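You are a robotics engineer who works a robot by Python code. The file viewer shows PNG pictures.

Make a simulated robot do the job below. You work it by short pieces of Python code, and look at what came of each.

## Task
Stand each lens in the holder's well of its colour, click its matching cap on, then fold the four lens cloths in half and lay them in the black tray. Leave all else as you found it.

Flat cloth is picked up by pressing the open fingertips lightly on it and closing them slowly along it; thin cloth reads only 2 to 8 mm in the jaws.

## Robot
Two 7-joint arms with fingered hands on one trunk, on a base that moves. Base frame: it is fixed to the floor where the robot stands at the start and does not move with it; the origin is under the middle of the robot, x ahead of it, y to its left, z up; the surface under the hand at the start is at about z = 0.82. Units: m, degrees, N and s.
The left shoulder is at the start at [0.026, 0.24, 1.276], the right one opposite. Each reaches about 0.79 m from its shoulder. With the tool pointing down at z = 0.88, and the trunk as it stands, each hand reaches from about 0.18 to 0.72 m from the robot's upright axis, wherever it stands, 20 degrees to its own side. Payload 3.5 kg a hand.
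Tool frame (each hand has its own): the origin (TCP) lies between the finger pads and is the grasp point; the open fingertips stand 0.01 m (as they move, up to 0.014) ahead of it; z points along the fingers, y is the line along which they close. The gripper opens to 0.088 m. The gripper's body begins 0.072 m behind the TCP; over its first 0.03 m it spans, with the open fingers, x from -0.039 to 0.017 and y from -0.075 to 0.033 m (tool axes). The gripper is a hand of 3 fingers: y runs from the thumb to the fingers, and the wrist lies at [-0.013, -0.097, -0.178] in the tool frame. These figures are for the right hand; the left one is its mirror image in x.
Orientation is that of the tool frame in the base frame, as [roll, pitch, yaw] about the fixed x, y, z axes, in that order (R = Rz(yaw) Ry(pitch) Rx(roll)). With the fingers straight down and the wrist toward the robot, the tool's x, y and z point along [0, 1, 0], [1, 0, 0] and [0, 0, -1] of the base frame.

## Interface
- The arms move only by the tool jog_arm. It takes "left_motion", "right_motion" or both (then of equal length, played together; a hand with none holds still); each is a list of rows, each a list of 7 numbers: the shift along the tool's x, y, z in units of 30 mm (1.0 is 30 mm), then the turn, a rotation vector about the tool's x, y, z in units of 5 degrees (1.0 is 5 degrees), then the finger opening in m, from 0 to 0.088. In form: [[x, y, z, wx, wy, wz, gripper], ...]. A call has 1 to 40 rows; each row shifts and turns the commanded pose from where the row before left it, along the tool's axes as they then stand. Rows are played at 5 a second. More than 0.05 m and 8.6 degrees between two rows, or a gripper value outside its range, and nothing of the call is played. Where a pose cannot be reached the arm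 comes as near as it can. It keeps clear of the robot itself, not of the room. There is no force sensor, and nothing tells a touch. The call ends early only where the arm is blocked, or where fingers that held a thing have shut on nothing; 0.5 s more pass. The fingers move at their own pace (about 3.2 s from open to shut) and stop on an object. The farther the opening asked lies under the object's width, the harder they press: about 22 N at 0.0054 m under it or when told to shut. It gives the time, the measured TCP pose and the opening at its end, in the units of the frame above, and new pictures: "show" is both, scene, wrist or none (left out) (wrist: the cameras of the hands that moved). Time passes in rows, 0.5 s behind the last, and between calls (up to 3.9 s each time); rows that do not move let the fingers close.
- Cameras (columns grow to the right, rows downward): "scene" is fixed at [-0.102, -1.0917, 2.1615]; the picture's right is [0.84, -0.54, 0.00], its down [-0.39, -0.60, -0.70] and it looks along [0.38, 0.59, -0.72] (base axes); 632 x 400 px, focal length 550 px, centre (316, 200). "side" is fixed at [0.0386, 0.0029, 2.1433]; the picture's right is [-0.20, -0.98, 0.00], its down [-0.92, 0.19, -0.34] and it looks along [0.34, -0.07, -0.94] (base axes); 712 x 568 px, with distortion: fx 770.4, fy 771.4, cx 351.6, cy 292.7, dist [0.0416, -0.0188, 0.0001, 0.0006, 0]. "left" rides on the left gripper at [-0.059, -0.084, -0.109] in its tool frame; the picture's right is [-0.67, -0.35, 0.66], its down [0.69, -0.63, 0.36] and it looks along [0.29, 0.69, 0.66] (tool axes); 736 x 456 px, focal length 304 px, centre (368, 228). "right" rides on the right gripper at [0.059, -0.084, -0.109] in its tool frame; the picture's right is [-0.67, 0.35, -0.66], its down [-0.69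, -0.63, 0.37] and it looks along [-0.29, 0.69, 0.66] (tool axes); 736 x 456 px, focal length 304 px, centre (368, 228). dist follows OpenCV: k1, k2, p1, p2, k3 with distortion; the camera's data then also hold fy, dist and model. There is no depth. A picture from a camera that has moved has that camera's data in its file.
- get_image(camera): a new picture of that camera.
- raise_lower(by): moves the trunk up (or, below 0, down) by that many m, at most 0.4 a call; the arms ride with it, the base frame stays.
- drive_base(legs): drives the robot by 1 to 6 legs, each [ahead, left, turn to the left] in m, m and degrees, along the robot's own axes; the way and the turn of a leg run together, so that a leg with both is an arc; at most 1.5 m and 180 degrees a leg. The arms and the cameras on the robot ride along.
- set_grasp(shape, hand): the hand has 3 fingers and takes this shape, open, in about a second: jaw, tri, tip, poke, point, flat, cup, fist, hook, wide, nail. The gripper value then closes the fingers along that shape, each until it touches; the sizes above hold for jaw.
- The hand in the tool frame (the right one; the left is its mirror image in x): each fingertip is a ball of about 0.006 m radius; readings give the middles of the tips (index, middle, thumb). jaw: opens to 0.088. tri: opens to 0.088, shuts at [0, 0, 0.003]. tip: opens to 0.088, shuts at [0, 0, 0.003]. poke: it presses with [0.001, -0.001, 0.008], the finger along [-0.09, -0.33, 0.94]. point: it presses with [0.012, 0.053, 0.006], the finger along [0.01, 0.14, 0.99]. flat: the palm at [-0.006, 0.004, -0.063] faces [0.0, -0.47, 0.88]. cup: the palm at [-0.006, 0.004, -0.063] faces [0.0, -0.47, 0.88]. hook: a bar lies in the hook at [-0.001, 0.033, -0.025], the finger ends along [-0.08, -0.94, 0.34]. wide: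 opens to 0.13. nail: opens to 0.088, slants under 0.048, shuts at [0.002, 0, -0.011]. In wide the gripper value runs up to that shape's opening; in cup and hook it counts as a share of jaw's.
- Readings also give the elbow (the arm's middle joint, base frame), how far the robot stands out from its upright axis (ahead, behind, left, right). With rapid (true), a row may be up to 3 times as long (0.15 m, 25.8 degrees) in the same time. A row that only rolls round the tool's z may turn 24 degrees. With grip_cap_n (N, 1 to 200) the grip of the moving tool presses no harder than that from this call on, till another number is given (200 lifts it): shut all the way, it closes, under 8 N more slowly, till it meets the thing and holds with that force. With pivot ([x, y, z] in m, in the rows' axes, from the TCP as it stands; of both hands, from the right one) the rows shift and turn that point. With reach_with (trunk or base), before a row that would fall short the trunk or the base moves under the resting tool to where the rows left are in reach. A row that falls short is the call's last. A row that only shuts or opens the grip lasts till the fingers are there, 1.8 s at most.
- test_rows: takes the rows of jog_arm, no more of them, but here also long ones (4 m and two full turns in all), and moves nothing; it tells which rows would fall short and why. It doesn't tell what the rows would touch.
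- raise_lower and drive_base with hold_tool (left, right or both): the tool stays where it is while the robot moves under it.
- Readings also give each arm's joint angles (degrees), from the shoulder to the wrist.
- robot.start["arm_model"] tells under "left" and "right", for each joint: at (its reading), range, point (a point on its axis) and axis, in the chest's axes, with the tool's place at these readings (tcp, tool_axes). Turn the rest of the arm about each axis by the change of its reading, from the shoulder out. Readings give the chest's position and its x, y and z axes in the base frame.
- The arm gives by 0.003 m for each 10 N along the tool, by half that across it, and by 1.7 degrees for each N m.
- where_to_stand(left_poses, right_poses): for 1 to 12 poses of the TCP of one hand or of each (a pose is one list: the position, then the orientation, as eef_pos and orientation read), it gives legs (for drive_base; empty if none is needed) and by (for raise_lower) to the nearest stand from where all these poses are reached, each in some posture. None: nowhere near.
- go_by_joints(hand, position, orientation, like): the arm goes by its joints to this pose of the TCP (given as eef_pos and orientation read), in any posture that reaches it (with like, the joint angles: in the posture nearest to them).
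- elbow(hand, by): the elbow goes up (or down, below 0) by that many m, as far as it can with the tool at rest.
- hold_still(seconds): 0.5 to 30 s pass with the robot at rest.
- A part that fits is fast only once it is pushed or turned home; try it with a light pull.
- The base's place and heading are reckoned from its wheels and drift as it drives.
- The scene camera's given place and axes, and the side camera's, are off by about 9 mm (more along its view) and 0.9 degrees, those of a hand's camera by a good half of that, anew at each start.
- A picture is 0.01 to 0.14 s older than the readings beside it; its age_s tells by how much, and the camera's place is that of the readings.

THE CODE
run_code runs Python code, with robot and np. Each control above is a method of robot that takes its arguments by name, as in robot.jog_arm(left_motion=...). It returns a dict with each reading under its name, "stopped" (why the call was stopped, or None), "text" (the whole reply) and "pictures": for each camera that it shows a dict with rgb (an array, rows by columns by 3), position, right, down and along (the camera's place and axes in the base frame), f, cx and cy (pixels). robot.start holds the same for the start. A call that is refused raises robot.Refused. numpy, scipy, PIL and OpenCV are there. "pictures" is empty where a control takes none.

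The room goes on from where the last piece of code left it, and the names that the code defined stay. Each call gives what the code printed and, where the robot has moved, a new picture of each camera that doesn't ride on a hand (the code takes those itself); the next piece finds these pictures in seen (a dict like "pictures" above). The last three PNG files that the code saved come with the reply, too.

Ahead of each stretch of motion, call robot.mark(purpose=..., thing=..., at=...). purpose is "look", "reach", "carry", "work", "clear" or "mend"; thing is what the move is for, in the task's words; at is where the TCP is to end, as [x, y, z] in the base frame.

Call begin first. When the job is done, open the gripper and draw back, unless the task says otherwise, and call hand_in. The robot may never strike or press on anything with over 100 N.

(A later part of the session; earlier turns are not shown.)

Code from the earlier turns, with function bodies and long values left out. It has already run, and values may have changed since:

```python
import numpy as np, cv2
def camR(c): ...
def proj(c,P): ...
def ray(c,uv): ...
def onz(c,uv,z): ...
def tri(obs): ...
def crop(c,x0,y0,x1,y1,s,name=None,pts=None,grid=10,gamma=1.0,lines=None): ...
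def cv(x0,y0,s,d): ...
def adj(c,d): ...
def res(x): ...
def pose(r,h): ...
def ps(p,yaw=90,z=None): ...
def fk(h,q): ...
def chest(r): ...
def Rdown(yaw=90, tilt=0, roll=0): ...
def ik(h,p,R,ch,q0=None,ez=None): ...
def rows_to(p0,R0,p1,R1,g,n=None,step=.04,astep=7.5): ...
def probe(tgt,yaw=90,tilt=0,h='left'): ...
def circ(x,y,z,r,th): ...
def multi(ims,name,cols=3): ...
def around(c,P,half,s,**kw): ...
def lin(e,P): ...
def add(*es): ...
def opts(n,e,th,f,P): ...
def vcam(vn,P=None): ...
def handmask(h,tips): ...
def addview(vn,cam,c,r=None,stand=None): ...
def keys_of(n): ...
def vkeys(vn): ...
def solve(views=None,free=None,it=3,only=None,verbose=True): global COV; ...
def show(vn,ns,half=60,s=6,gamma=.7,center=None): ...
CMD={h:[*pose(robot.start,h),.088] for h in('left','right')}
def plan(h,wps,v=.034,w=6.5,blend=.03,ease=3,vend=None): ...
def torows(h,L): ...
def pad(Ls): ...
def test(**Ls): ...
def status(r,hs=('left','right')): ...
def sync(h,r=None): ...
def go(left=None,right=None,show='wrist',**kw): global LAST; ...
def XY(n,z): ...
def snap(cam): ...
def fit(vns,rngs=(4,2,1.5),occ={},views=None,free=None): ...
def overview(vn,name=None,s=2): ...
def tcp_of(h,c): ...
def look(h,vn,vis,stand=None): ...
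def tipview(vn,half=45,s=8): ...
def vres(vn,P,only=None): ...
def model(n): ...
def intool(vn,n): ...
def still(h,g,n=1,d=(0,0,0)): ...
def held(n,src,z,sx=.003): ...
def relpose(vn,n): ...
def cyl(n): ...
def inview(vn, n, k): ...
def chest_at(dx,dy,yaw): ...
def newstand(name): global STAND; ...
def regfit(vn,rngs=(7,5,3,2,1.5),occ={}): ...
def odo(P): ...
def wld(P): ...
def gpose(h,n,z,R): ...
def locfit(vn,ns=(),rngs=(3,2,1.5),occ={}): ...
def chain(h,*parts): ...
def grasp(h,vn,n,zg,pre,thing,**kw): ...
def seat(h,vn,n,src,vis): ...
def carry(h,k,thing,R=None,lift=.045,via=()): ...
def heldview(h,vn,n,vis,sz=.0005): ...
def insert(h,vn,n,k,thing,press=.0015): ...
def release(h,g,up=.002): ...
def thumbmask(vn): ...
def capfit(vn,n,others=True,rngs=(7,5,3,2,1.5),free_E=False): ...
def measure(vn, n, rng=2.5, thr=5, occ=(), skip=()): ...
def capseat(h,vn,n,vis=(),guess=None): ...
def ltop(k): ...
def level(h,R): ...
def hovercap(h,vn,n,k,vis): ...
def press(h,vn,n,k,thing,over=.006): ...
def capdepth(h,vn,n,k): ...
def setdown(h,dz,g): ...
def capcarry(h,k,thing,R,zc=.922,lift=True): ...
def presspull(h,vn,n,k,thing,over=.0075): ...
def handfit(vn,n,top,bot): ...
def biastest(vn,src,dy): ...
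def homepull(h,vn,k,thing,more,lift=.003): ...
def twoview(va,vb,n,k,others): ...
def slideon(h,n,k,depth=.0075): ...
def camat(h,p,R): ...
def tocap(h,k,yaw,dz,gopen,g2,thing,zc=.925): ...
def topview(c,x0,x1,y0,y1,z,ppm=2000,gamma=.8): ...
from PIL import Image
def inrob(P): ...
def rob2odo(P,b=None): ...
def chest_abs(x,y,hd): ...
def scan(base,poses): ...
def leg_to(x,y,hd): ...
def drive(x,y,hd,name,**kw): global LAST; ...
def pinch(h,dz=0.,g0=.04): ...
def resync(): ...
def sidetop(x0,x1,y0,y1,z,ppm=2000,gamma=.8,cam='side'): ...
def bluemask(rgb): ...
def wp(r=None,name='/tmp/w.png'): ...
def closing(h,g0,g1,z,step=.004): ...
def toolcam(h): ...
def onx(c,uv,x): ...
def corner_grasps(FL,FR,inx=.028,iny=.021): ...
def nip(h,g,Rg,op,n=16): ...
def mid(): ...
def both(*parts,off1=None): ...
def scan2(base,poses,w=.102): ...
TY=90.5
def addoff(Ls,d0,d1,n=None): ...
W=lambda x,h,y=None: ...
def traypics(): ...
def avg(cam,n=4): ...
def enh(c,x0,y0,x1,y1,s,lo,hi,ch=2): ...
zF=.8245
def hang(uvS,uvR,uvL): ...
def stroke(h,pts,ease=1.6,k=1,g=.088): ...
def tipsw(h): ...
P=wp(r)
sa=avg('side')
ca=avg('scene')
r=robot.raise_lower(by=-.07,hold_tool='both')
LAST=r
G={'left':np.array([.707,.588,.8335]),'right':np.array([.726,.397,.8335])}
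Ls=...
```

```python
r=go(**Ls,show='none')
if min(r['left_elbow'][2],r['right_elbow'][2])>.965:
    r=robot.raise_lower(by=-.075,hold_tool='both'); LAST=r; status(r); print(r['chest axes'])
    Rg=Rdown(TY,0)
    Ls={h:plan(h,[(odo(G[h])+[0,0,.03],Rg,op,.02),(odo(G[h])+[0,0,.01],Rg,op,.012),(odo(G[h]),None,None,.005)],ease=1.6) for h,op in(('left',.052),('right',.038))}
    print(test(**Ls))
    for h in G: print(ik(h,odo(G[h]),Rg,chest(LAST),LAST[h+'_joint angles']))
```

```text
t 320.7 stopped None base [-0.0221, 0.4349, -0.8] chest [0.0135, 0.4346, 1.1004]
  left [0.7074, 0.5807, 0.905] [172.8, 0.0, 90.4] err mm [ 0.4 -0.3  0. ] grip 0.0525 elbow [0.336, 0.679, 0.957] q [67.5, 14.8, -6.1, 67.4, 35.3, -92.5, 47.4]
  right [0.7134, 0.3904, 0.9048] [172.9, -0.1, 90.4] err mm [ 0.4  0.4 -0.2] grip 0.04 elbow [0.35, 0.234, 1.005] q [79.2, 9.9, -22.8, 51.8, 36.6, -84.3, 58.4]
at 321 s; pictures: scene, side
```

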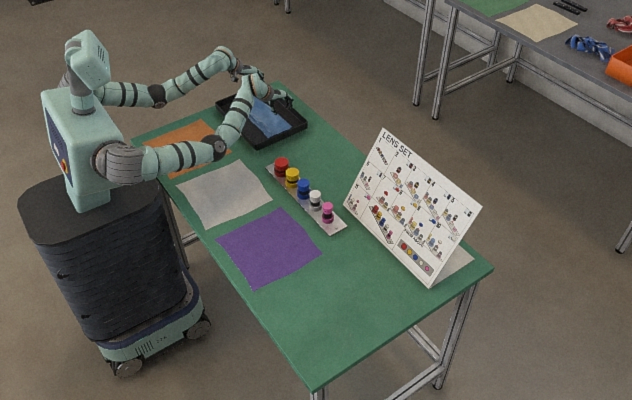

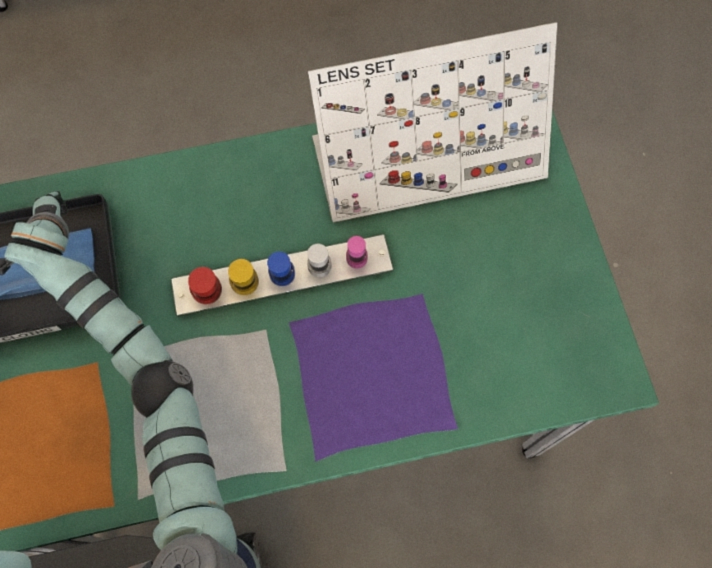

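```python
r=robot.elbow(hand='left',by=.07); LAST=r; status(r,['left'])
r=robot.raise_lower(by=-.075,hold_tool='both'); LAST=r; status(r); print(r['chest axes'])
Rg=Rdown(TY,0)
Ls={h:plan(h,[(odo(G[h])+[0,0,.03],Rg,op,.02),(odo(G[h])+[0,0,.01],Rg,op,.012),(odo(G[h]),None,None,.005)],ease=1.6) for h,op in(('left',.052),('right',.038))}
print(test(**Ls))
for h in G: print(ik(h,odo(G[h]),Rg,chest(LAST),LAST[h+'_joint angles']))
P=wp()
vl=look('left','D_l8',[]); vr=look('right','D_r8',[])
multi([topview(vcam('D_l8'),.6,.8,.42,.66,zF+.002,3200),topview(vcam('D_r8'),.6,.8,.35,.59,zF+.002,3200)],'/tmp/tv2.png',2)
```

```text
t 321.9 stopped None base [-0.0221, 0.4349, -0.8] chest [0.0135, 0.4349, 1.1003]
  left [0.7079, 0.5816, 0.9046] [172.7, -0.1, 90.5] err mm [ 0.9  0.6 -0.4] grip 0.0525 elbow [0.352, 0.755, 1.028] q [77.1, 36.1, -45.0, 68.0, 59.7, -80.2, 66.7]
t 323.8 stopped None base [-0.0221, 0.4349, -0.8] chest [0.0485, 0.4345, 1.016]
  left [0.7077, 0.5813, 0.9063] [172.7, 0.0, 90.4] err mm [0.7 0.3 1.3] grip 0.0525 elbow [0.387, 0.775, 0.97] q [87.3, 43.5, -39.4, 80.7, 71.1, -98.4, 74.8]
  right [0.7128, 0.3899, 0.906] [172.8, 0.0, 90.4] err mm [-0.2 -0.1  1. ] grip 0.0403 elbow [0.389, 0.234, 0.924] q [87.2, 11.7, -14.7, 67.6, 43.7, -108.2, 65.0]
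[[0.948, -0.0096, -0.3182], [0.0099, 1.0, -0.0006], [0.3182, -0.0026, 0.948]]
([8, 8], ['every row is in reach'])
(array([ 83.6488,  39.8777, -41.5638,  73.7618,  70.6453, -94.3001,  71.0401]), np.float64(2.020819034649073e-05), array([0.3897, 0.7641, 0.9422]))
(array([ 87.3754,  10.6329, -17.002 ,  53.0665,  42.6762, -97.2664,  59.4211]), np.float64(5.8359543824345746e-05), array([0.3918, 0.2418, 0.9219]))
D_l8 tcp [0.7079 0.5812 0.9062] minus cmd mm [0.9 0.2 1.2] deg [-0.   -0.31 -0.08]
D_r8 tcp [0.7128 0.3897 0.906 ] minus cmd mm [-0.2 -0.3  1. ] deg [ 0.08 -0.17 -0.07]
at 324 s; pictures: scene, side, w.png, tv2.png
```

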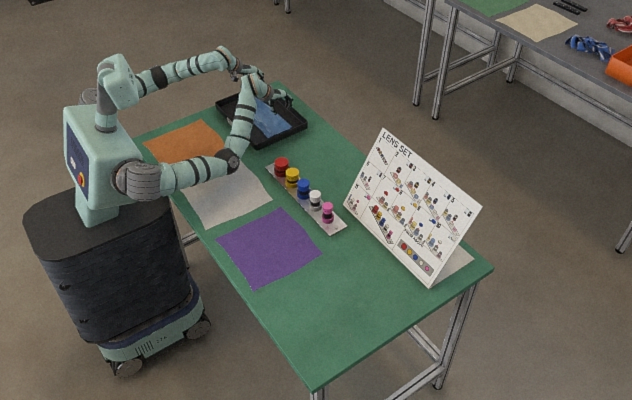

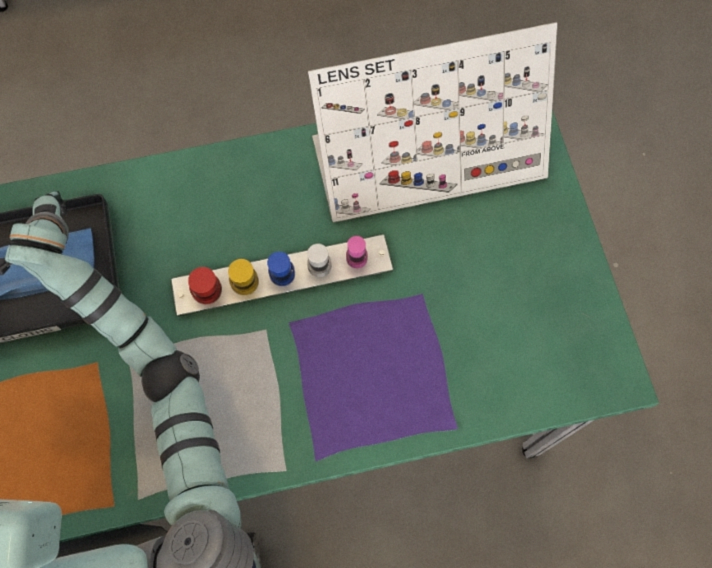

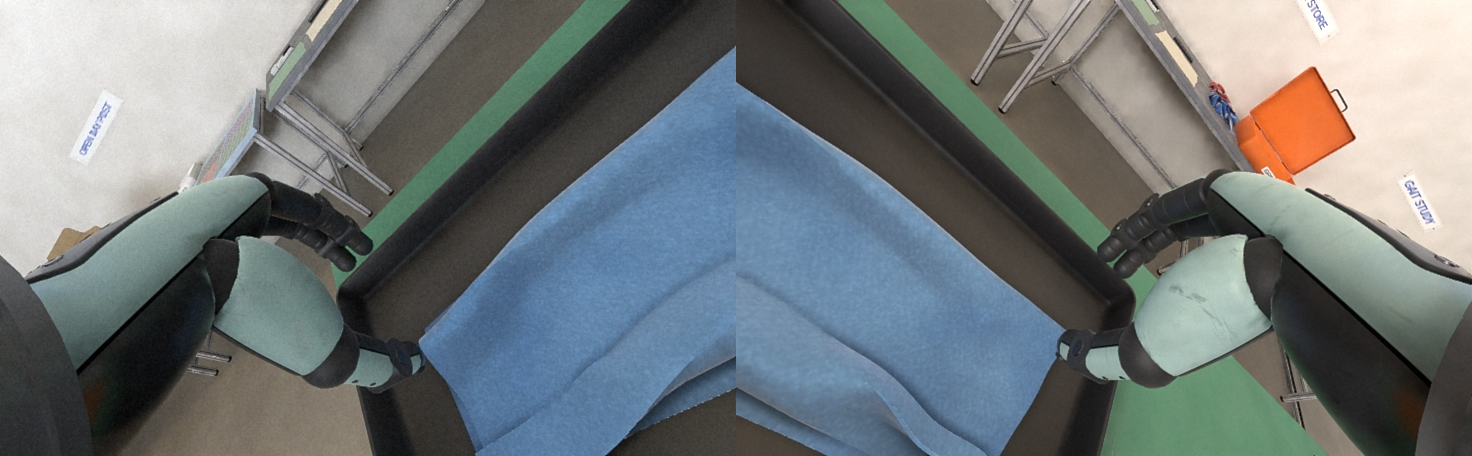

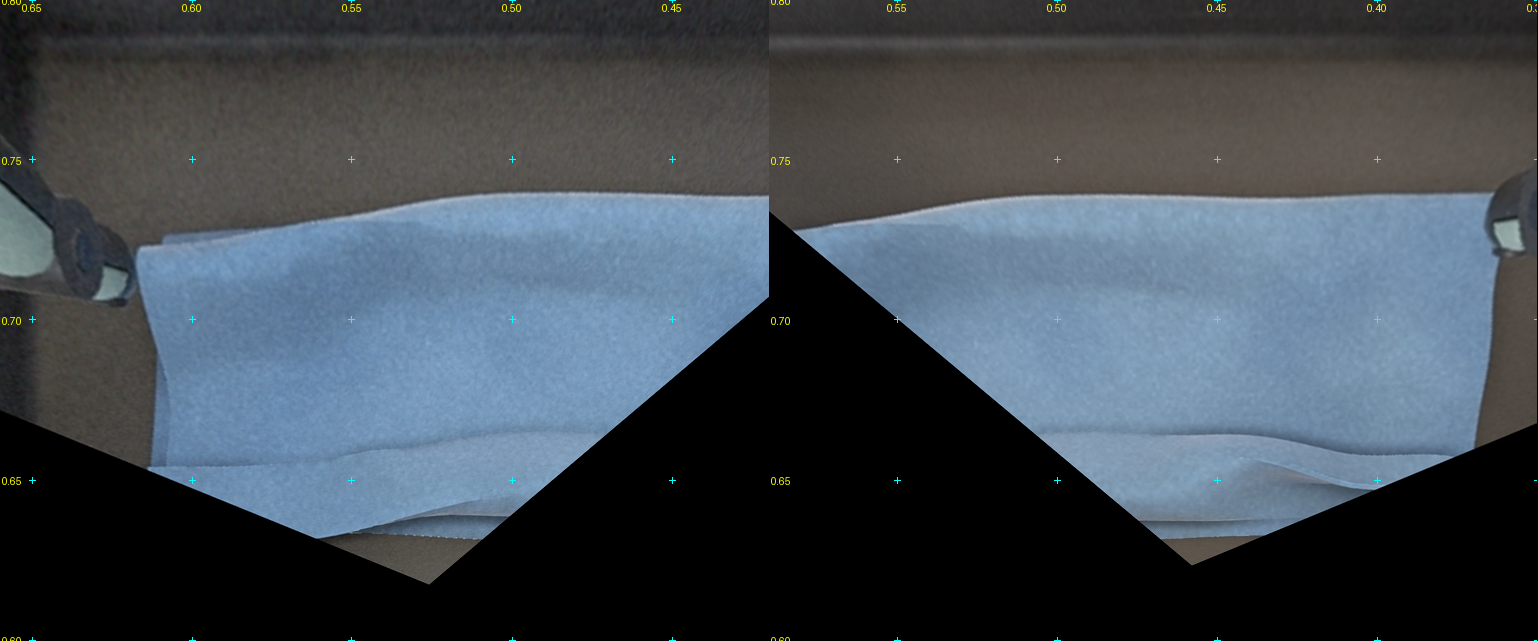

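```python
print(resync())
CMD['left'][2]=.052; CMD['right'][2]=.04
G={'left':np.array([.716,.589,.8335]),'right':np.array([.731,.392,.8335])}
OP={'left':.042,'right':.037}
Ls=pad({h:plan(h,[(odo(G[h])+[0,0,.03],Rg,OP[h],.02),(odo(G[h])+[0,0,.01],Rg,None,.012),(odo(G[h]),None,None,.005)],ease=1.6) for h in G})
for h in G: Ls[h]=Ls[h]+[(odo(G[h]),Rg,OP[h])]+[(odo(G[h]),Rg,0)]*11
robot.mark(purpose='mend',thing='blue lens cloth',at=list(map(float,odo(G['right']))))
r=go(**Ls,show='wrist',grip_cap_n=7)
print(r['left_fingertips'],r['right_fingertips'])
P=wp(r)
multi([crop(P['left'],300,220,480,400,4,gamma=.8),crop(P['right'],256,220,436,400,4,gamma=.8)],'/tmp/w2.png',2)
```

```text
{'left': array([0.7073, 0.5812, 0.9051]), 'right': array([0.7132, 0.3903, 0.9046])}
t 329.9 stopped None base [-0.0221, 0.4349, -0.8] chest [0.048, 0.4343, 1.016]
  left [0.7162, 0.5813, 0.8349] [180.0, 0.1, 90.4] err mm [ 0.2 -0.7  1.4] grip 0.0 elbow [0.389, 0.757, 0.947] q [84.7, 39.0, -41.0, 70.7, 70.3, -93.2, 68.8]
  right [0.7313, 0.3849, 0.8358] [179.8, 0.1, 90.4] err mm [ 0.3 -0.1  2.3] grip 0.0 elbow [0.39, 0.241, 0.928] q [88.2, 10.9, -16.5, 51.8, 42.4, -96.6, 58.4]
[[-0.0047, 0.0011, 0.003], [0.0092, 0.0028, 0.0034], [0.0015, -0.0103, 0.0022]] [[0.0049, 0.0037, 0.0041], [-0.0089, 0.002, 0.0042], [0.0003, -0.0073, 0.0032]]
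at 330 s; pictures: scene, side, w.png, w2.png
```

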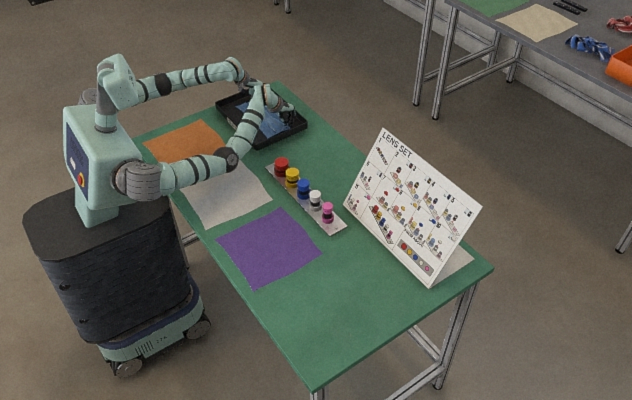

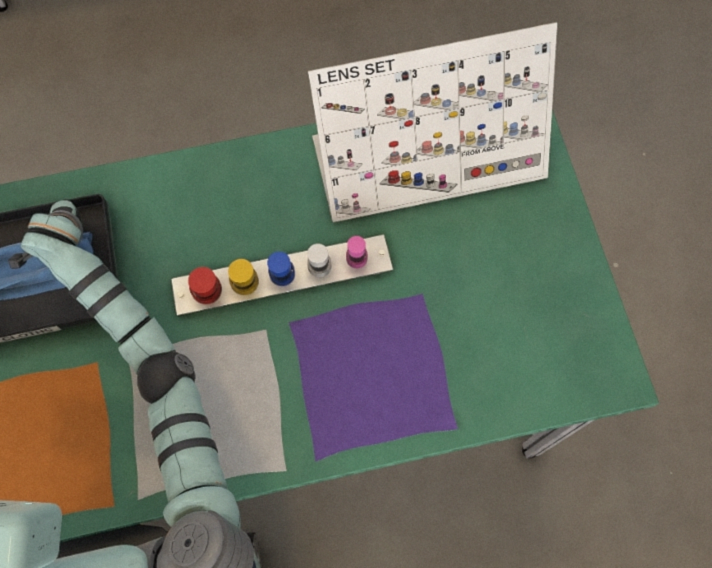

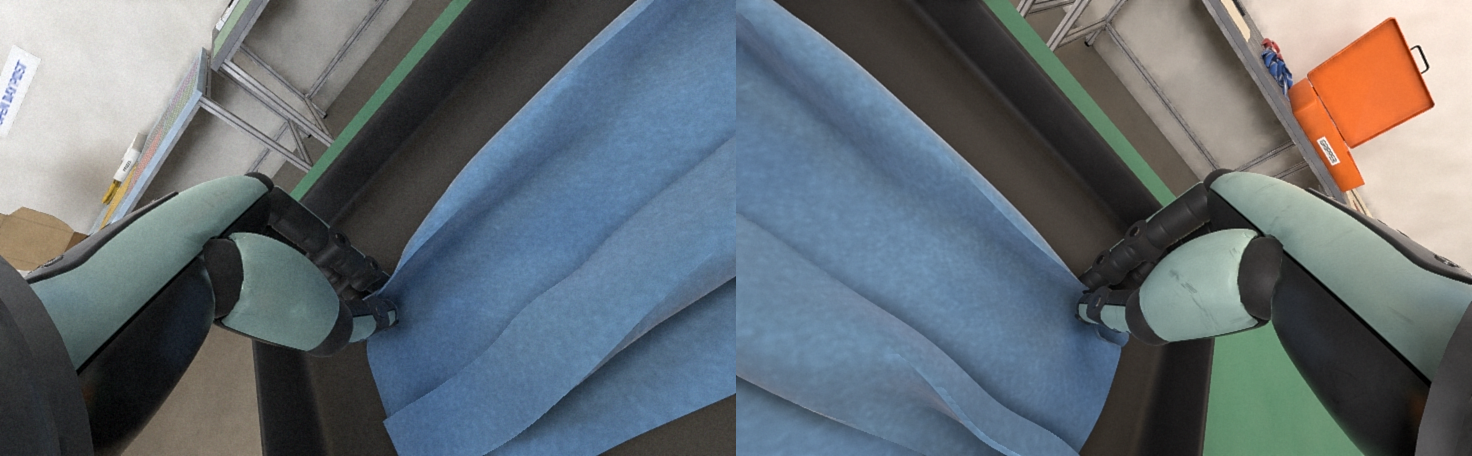

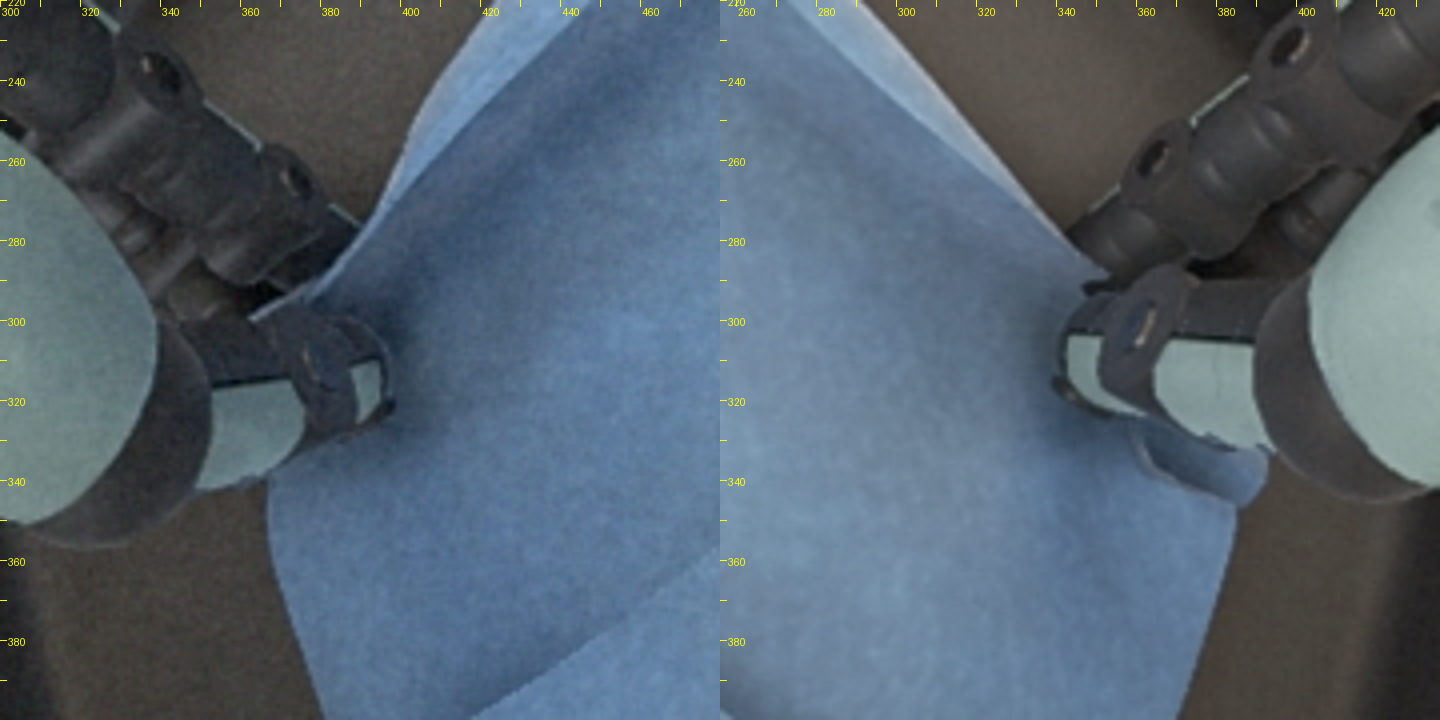

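```python
P=wp(); traypics()
s=snap('side'); sc=snap('scene')
multi([Image.fromarray(s['rgb']),Image.fromarray(sc['rgb'])],'/tmp/all.png',2)
status(LAST)
```

```text
t 329.9 stopped None base [-0.0221, 0.4349, -0.8] chest [0.048, 0.4343, 1.016]
  left [0.7162, 0.5813, 0.8349] [180.0, 0.1, 90.4] err mm [ 0.2 -0.7  1.4] grip 0.0 elbow [0.389, 0.757, 0.947] q [84.7, 39.0, -41.0, 70.7, 70.3, -93.2, 68.8]
  right [0.7313, 0.3849, 0.8358] [179.8, 0.1, 90.4] err mm [ 0.3 -0.1  2.3] grip 0.0 elbow [0.39, 0.241, 0.928] q [88.2, 10.9, -16.5, 51.8, 42.4, -96.6, 58.4]
at 330 s; pictures: w.png, tr.png, all.png
```

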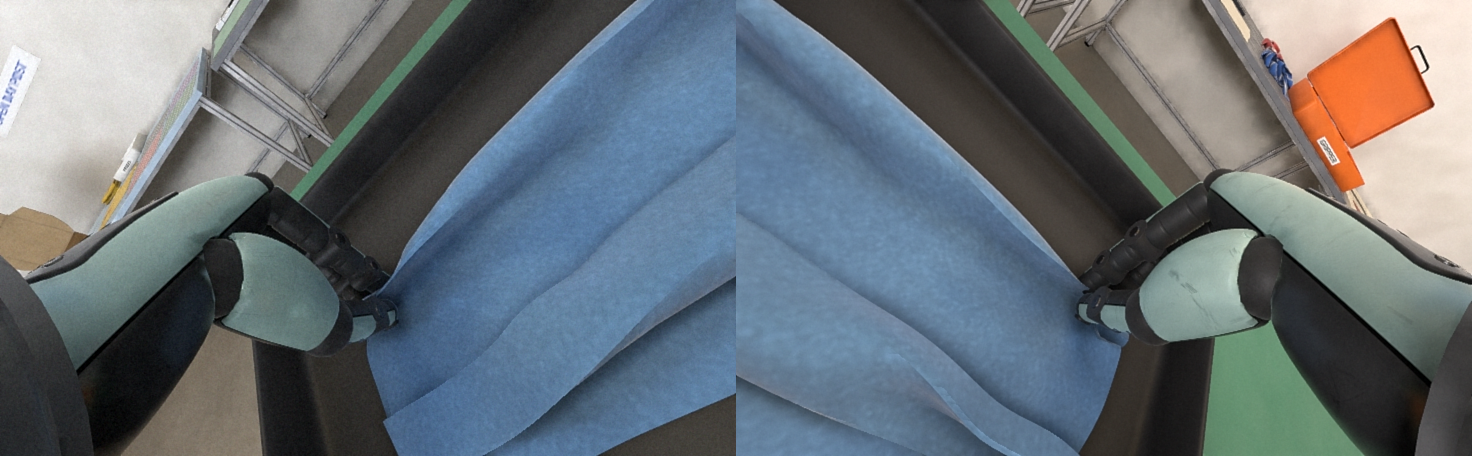

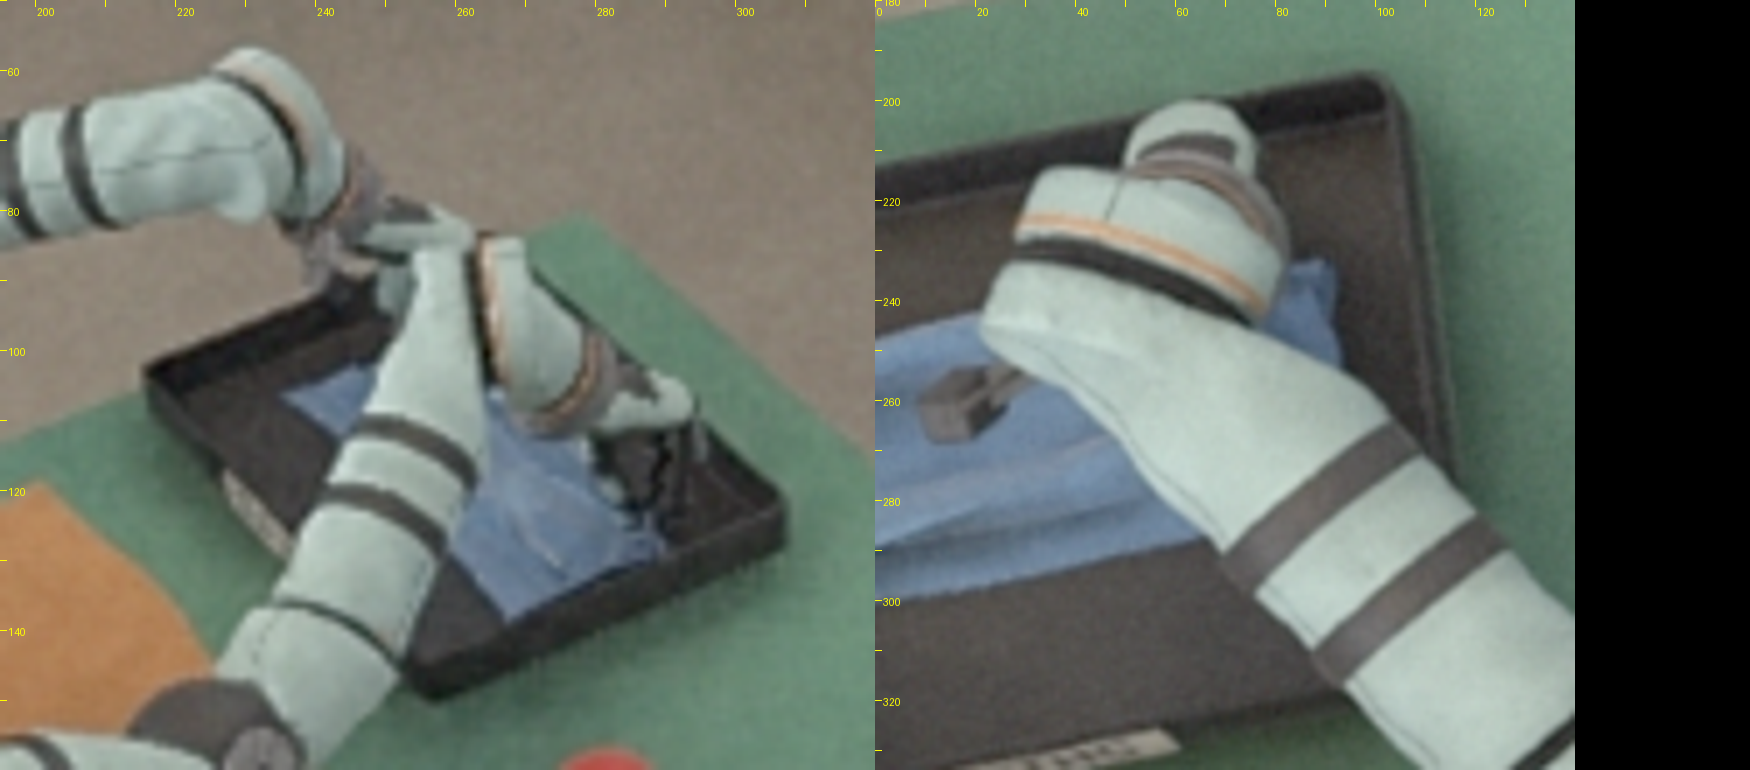

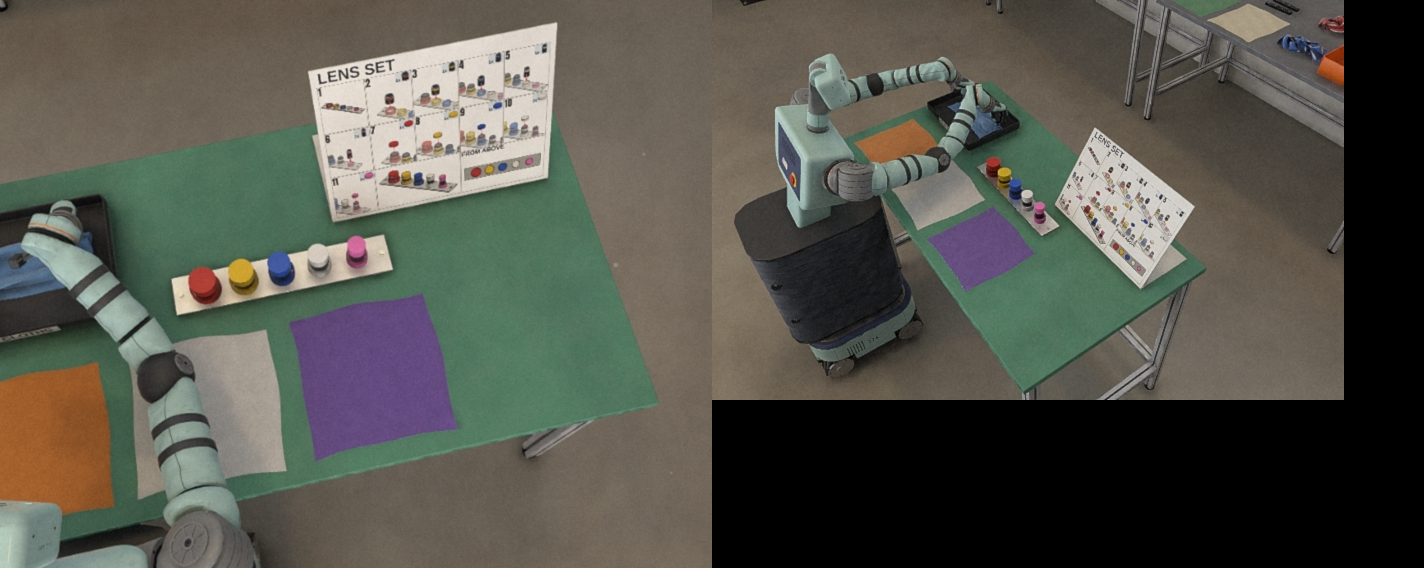

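```python
off=mid(); print(CMD['mid'][0],off['left'][0],off['right'][0])
c=CMD['mid'][0].copy()
w=np.linalg.norm(off['left'][0]); print(w)
Ls=both(([(c+[-.004,0,.02],Rdown(TY,3),0,.006),(c+[-.016,0,.065],Rdown(TY,12),0,.011)],dict(ease=2)),off1={'left':[w,0,0],'right':[-w,0,0]})
print(test(**Ls))
for h in Ls: print(h,Ls[h][-1][0])
```

```text
[0.7235 0.4835 0.8335] [ 0.0986 -0.0066 -0.    ] [-0.0986  0.0066  0.    ]
0.09878512033702239
([10, 10], ['every row is in reach'])
left [0.7066 0.5823 0.8985]
right [0.7084 0.3847 0.8985]
at 330 s; pictures: scene, side
```

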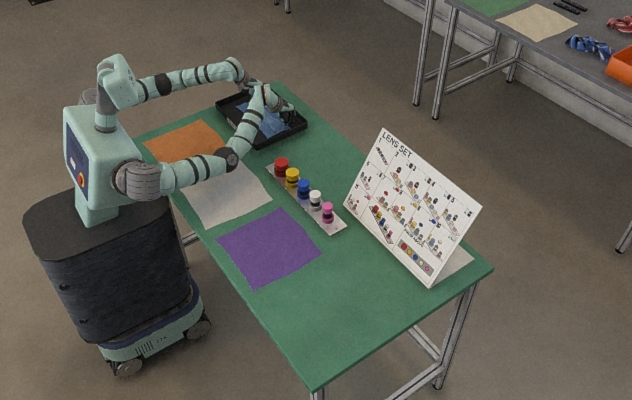

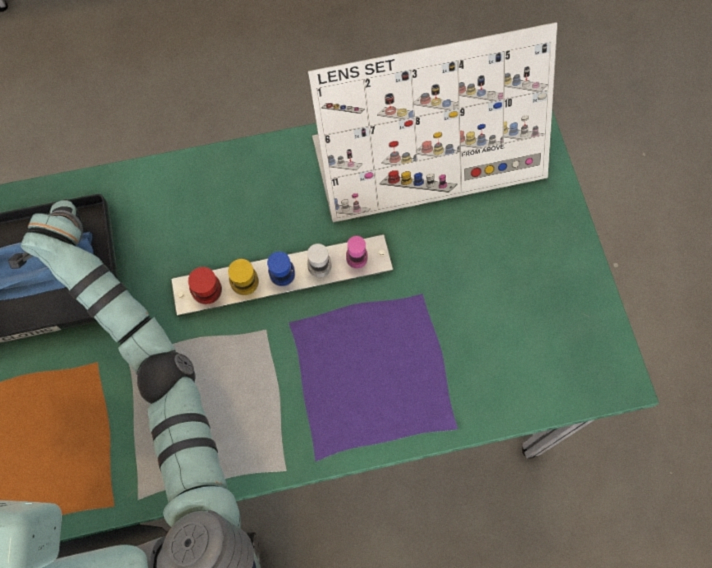

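```python
robot.mark(purpose='mend',thing='blue lens cloth',at=[0.70,0.484,0.98])
r=go(**Ls); wp(r); traypics()
```

```text
t 332.4 stopped None base [-0.0221, 0.4349, -0.8] chest [0.0488, 0.4345, 1.0159]
  left [0.7073, 0.5819, 0.8979] [168.4, -0.1, 90.4] err mm [ 0.7 -0.4 -0.6] grip 0.0 elbow [0.381, 0.784, 0.956] q [84.0, 44.3, -39.0, 85.3, 65.0, -95.2, 76.1]
  right [0.7078, 0.3845, 0.8988] [168.0, 0.2, 90.4] err mm [-0.6 -0.2  0.3] grip 0.0 elbow [0.381, 0.224, 0.899] q [82.1, 12.2, -15.5, 75.3, 39.3, -106.1, 64.9]
at 332 s; pictures: scene, side, w.png, tr.png
```

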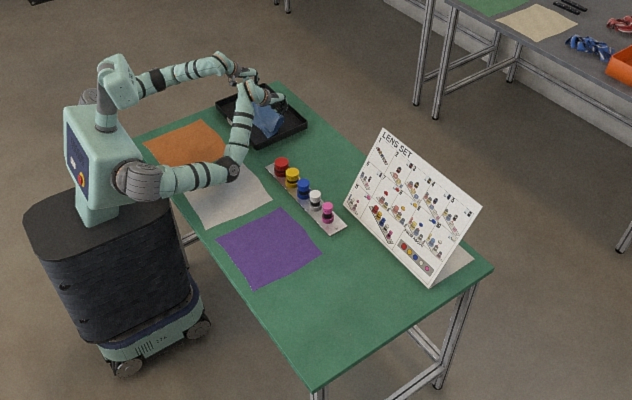

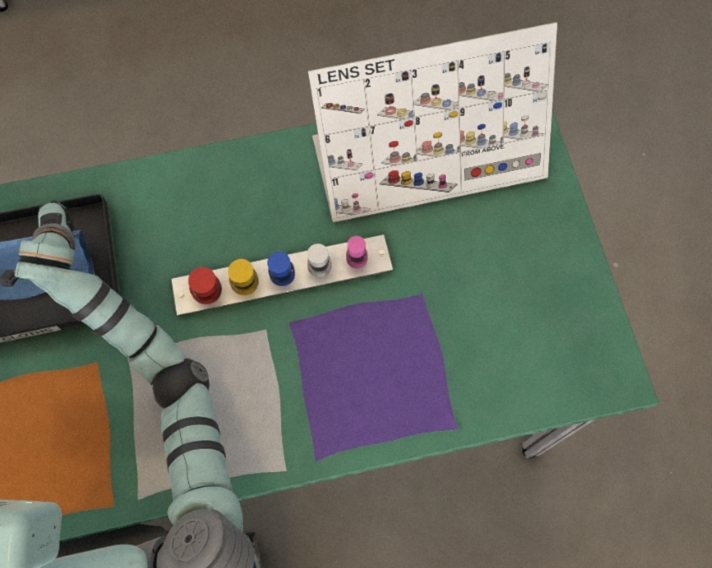

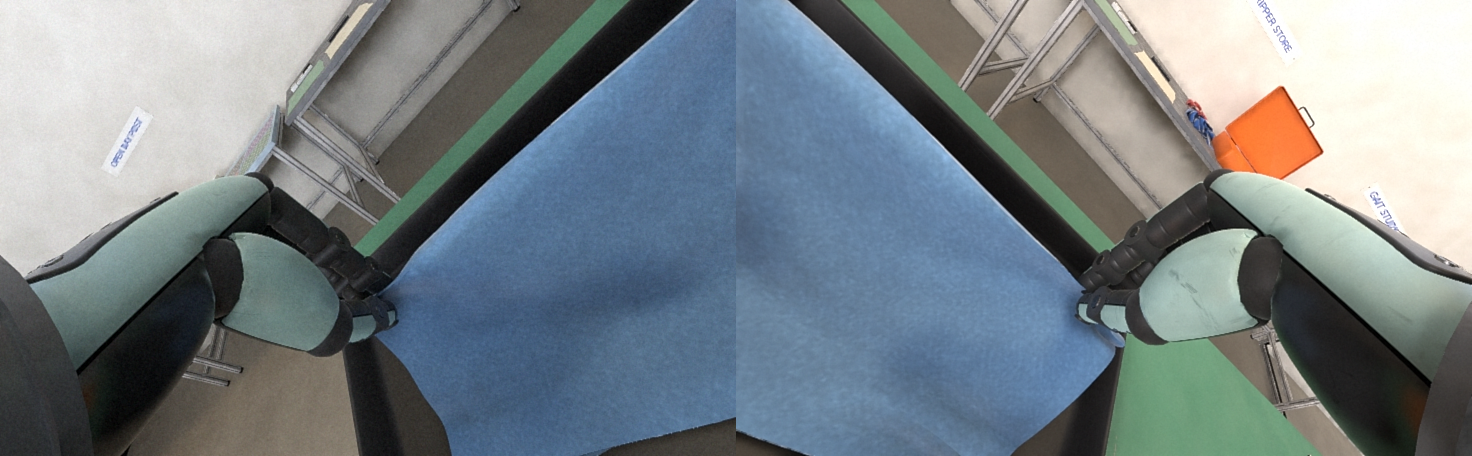

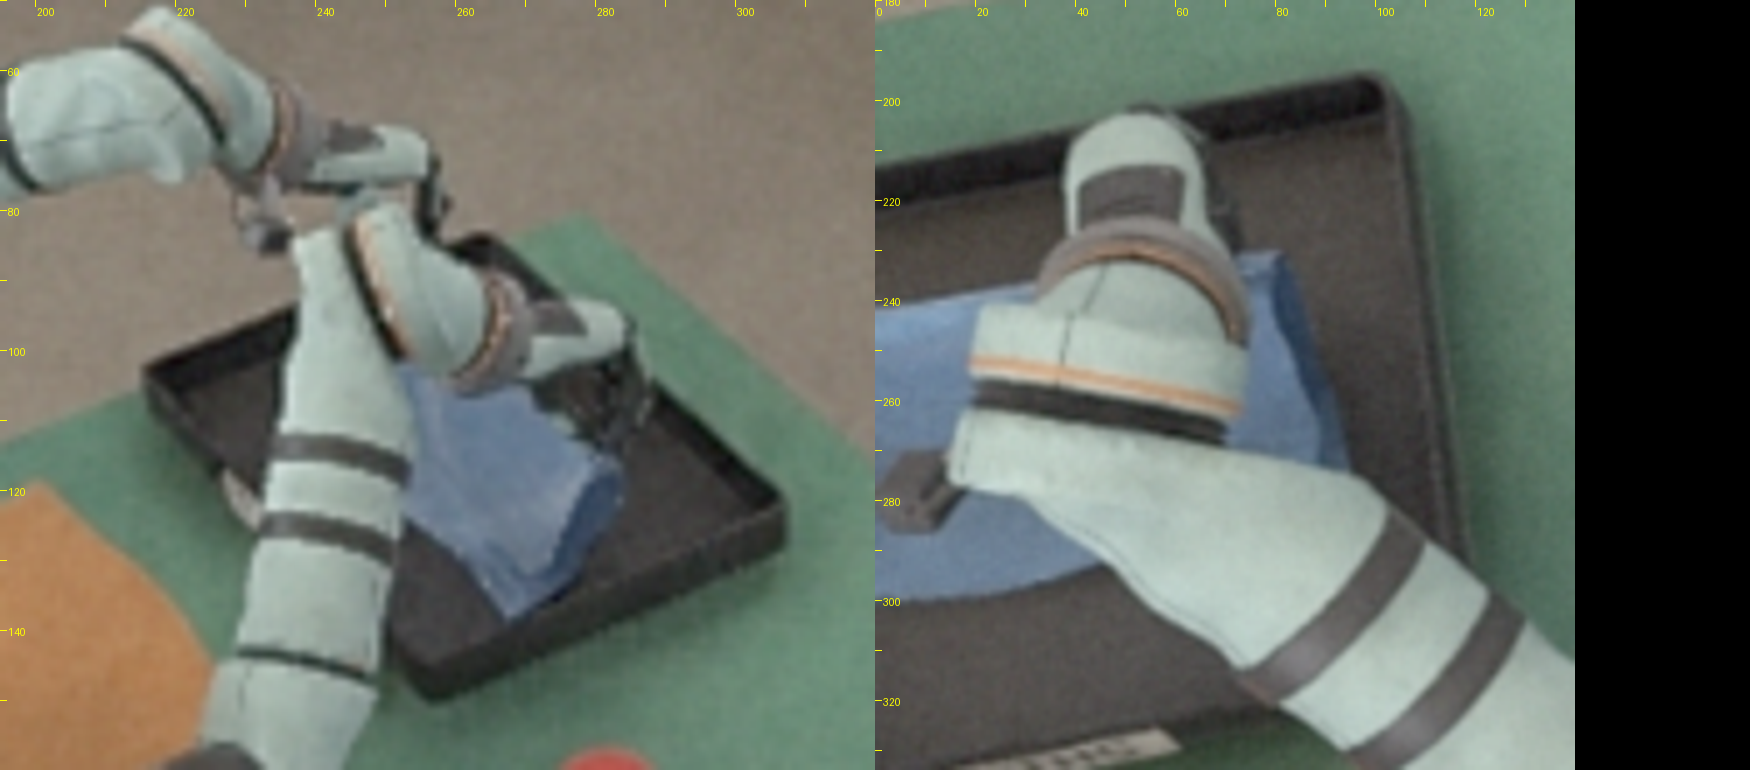

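```python
r=robot.raise_lower(by=0.07); LAST=r; print(r['text'][:400]); resync(); status(r); wp(); traypics()
```

```text
clock: 333.9
left_eef_pos: [0.7083, 0.5818, 0.9657]
left_orientation: [168.3, -0.2, 90.3]
left_grip_width: 0.0
left_shape: jaw
left_fingertips: [[-0.0047, 0.0011, 0.003], [0.0092, 0.0028, 0.0034], [0.0015, -0.0103, 0.0022]]
left_joint angles: [75.0, 30.9, -26.6, 73.6, 53.2, -92.8, 62.7]
left_elbow: [0.353, 0.738, 1.007]
right_eef_pos: [0.7091, 0.3847, 0.9662]
right_orientation: [168.2, -0.3, 90.6]
t 333.9 stopped None base [-0.0222, 0.4349, -0.8] chest [0.0158, 0.4349, 1.0952]
  left [0.7083, 0.5818, 0.9657] [168.3, -0.2, 90.3] err mm [ 1.2  0.2 -3.1] grip 0.0 elbow [0.353, 0.738, 1.007] q [75.0, 30.9, -26.6, 73.6, 53.2, -92.8, 62.7]
  right [0.7091, 0.3847, 0.9662] [168.2, -0.3, 90.6] err mm [ 1.1  0.  -2.8] grip 0.0 elbow [0.341, 0.269, 0.987] q [78.3, 0.4, 0.5, 62.4, 20.9, -93.7, 48.3]
at 337 s; pictures: scene, side, w.png, tr.png
```

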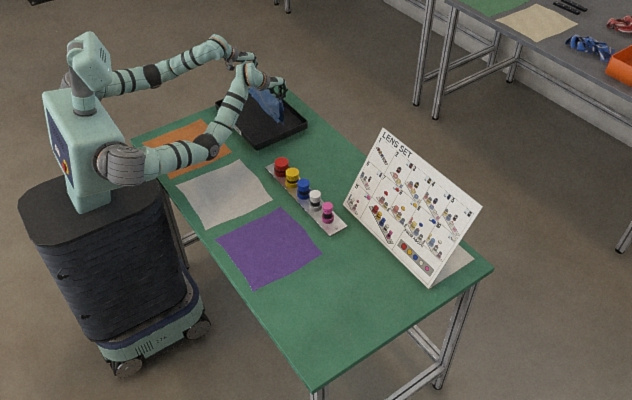

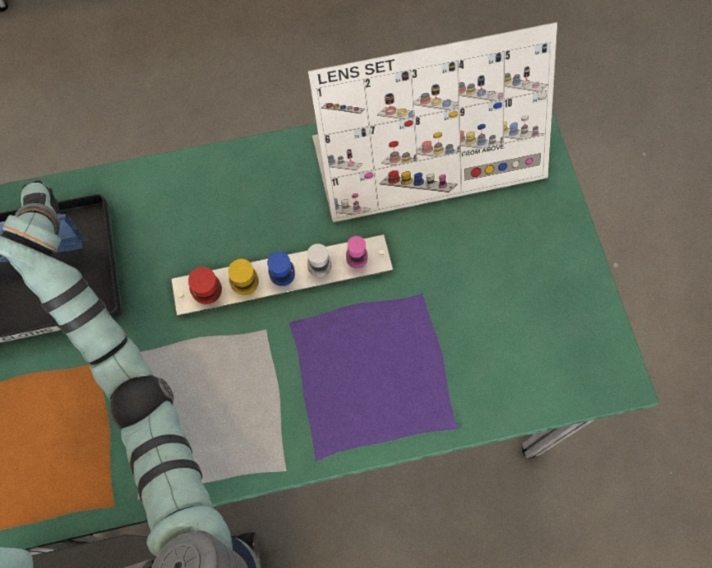

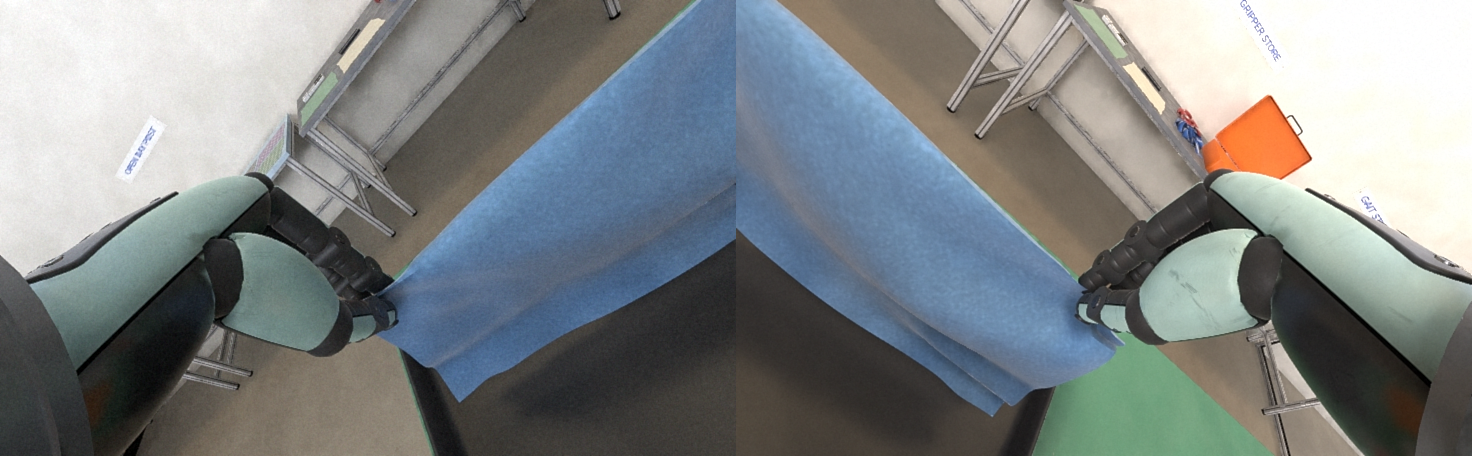

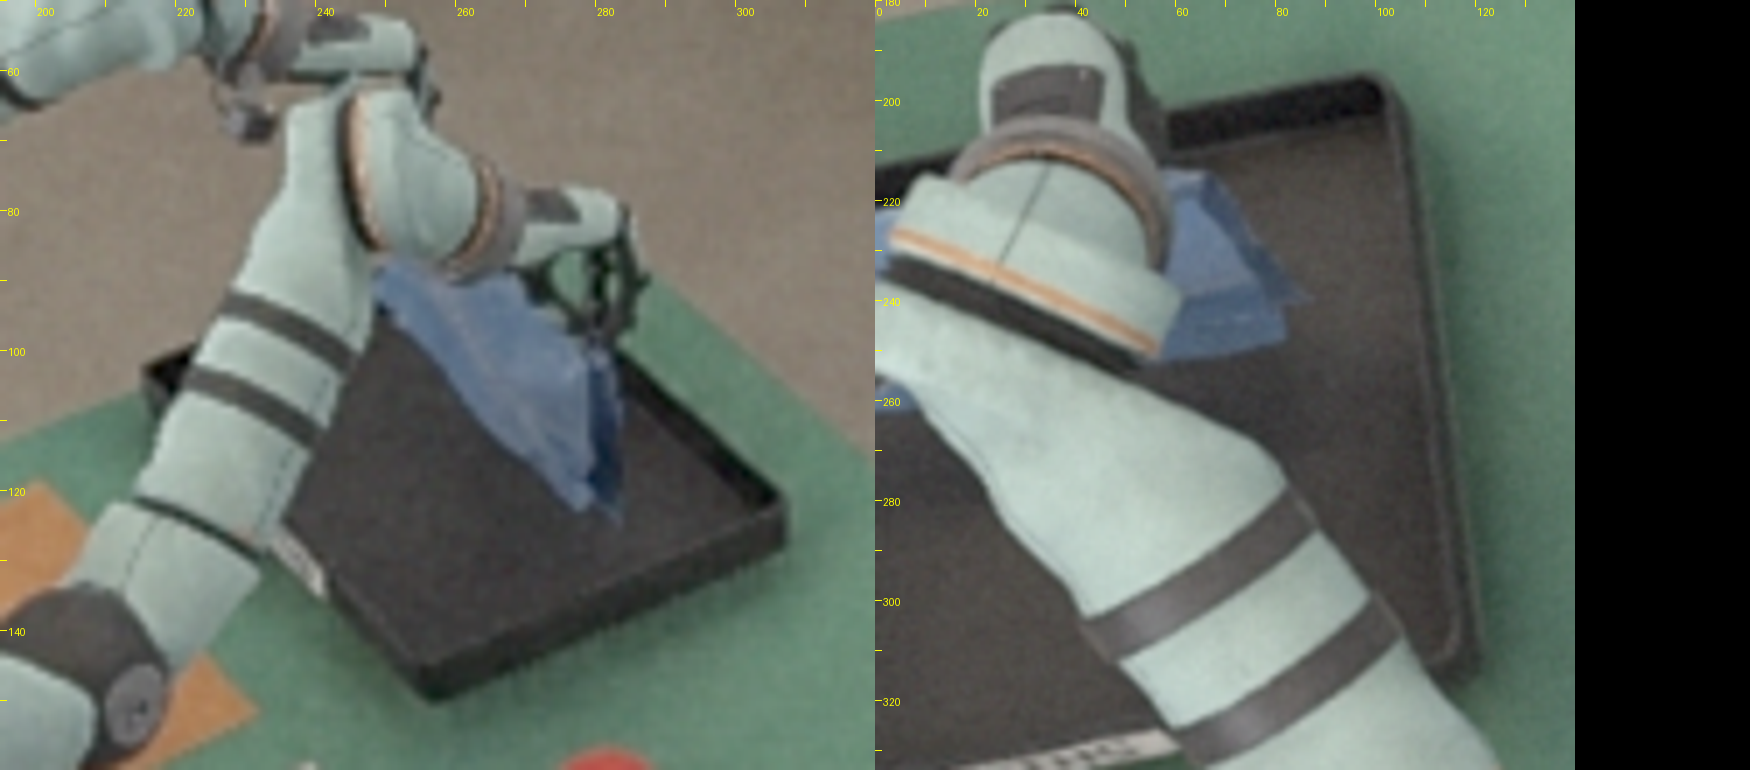

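```python
def av8(cam,n=4):
    c=avg(cam,n); c['rgb']=c['rgb'].astype(np.uint8); return c
cl,cr,cs,cc=[av8(k) for k in('left','right','side','scene')]
multi([crop(cl,360,180,736,456,2),crop(cr,0,180,400,456,2)],'/tmp/a.png',2)
multi([crop(cc,240,80,295,130,14,gamma=.7),crop(cs,30,200,100,265,11,gamma=.7)],'/tmp/b.png',2)
```

```text
at 337 s; pictures: a.png, b.png
```

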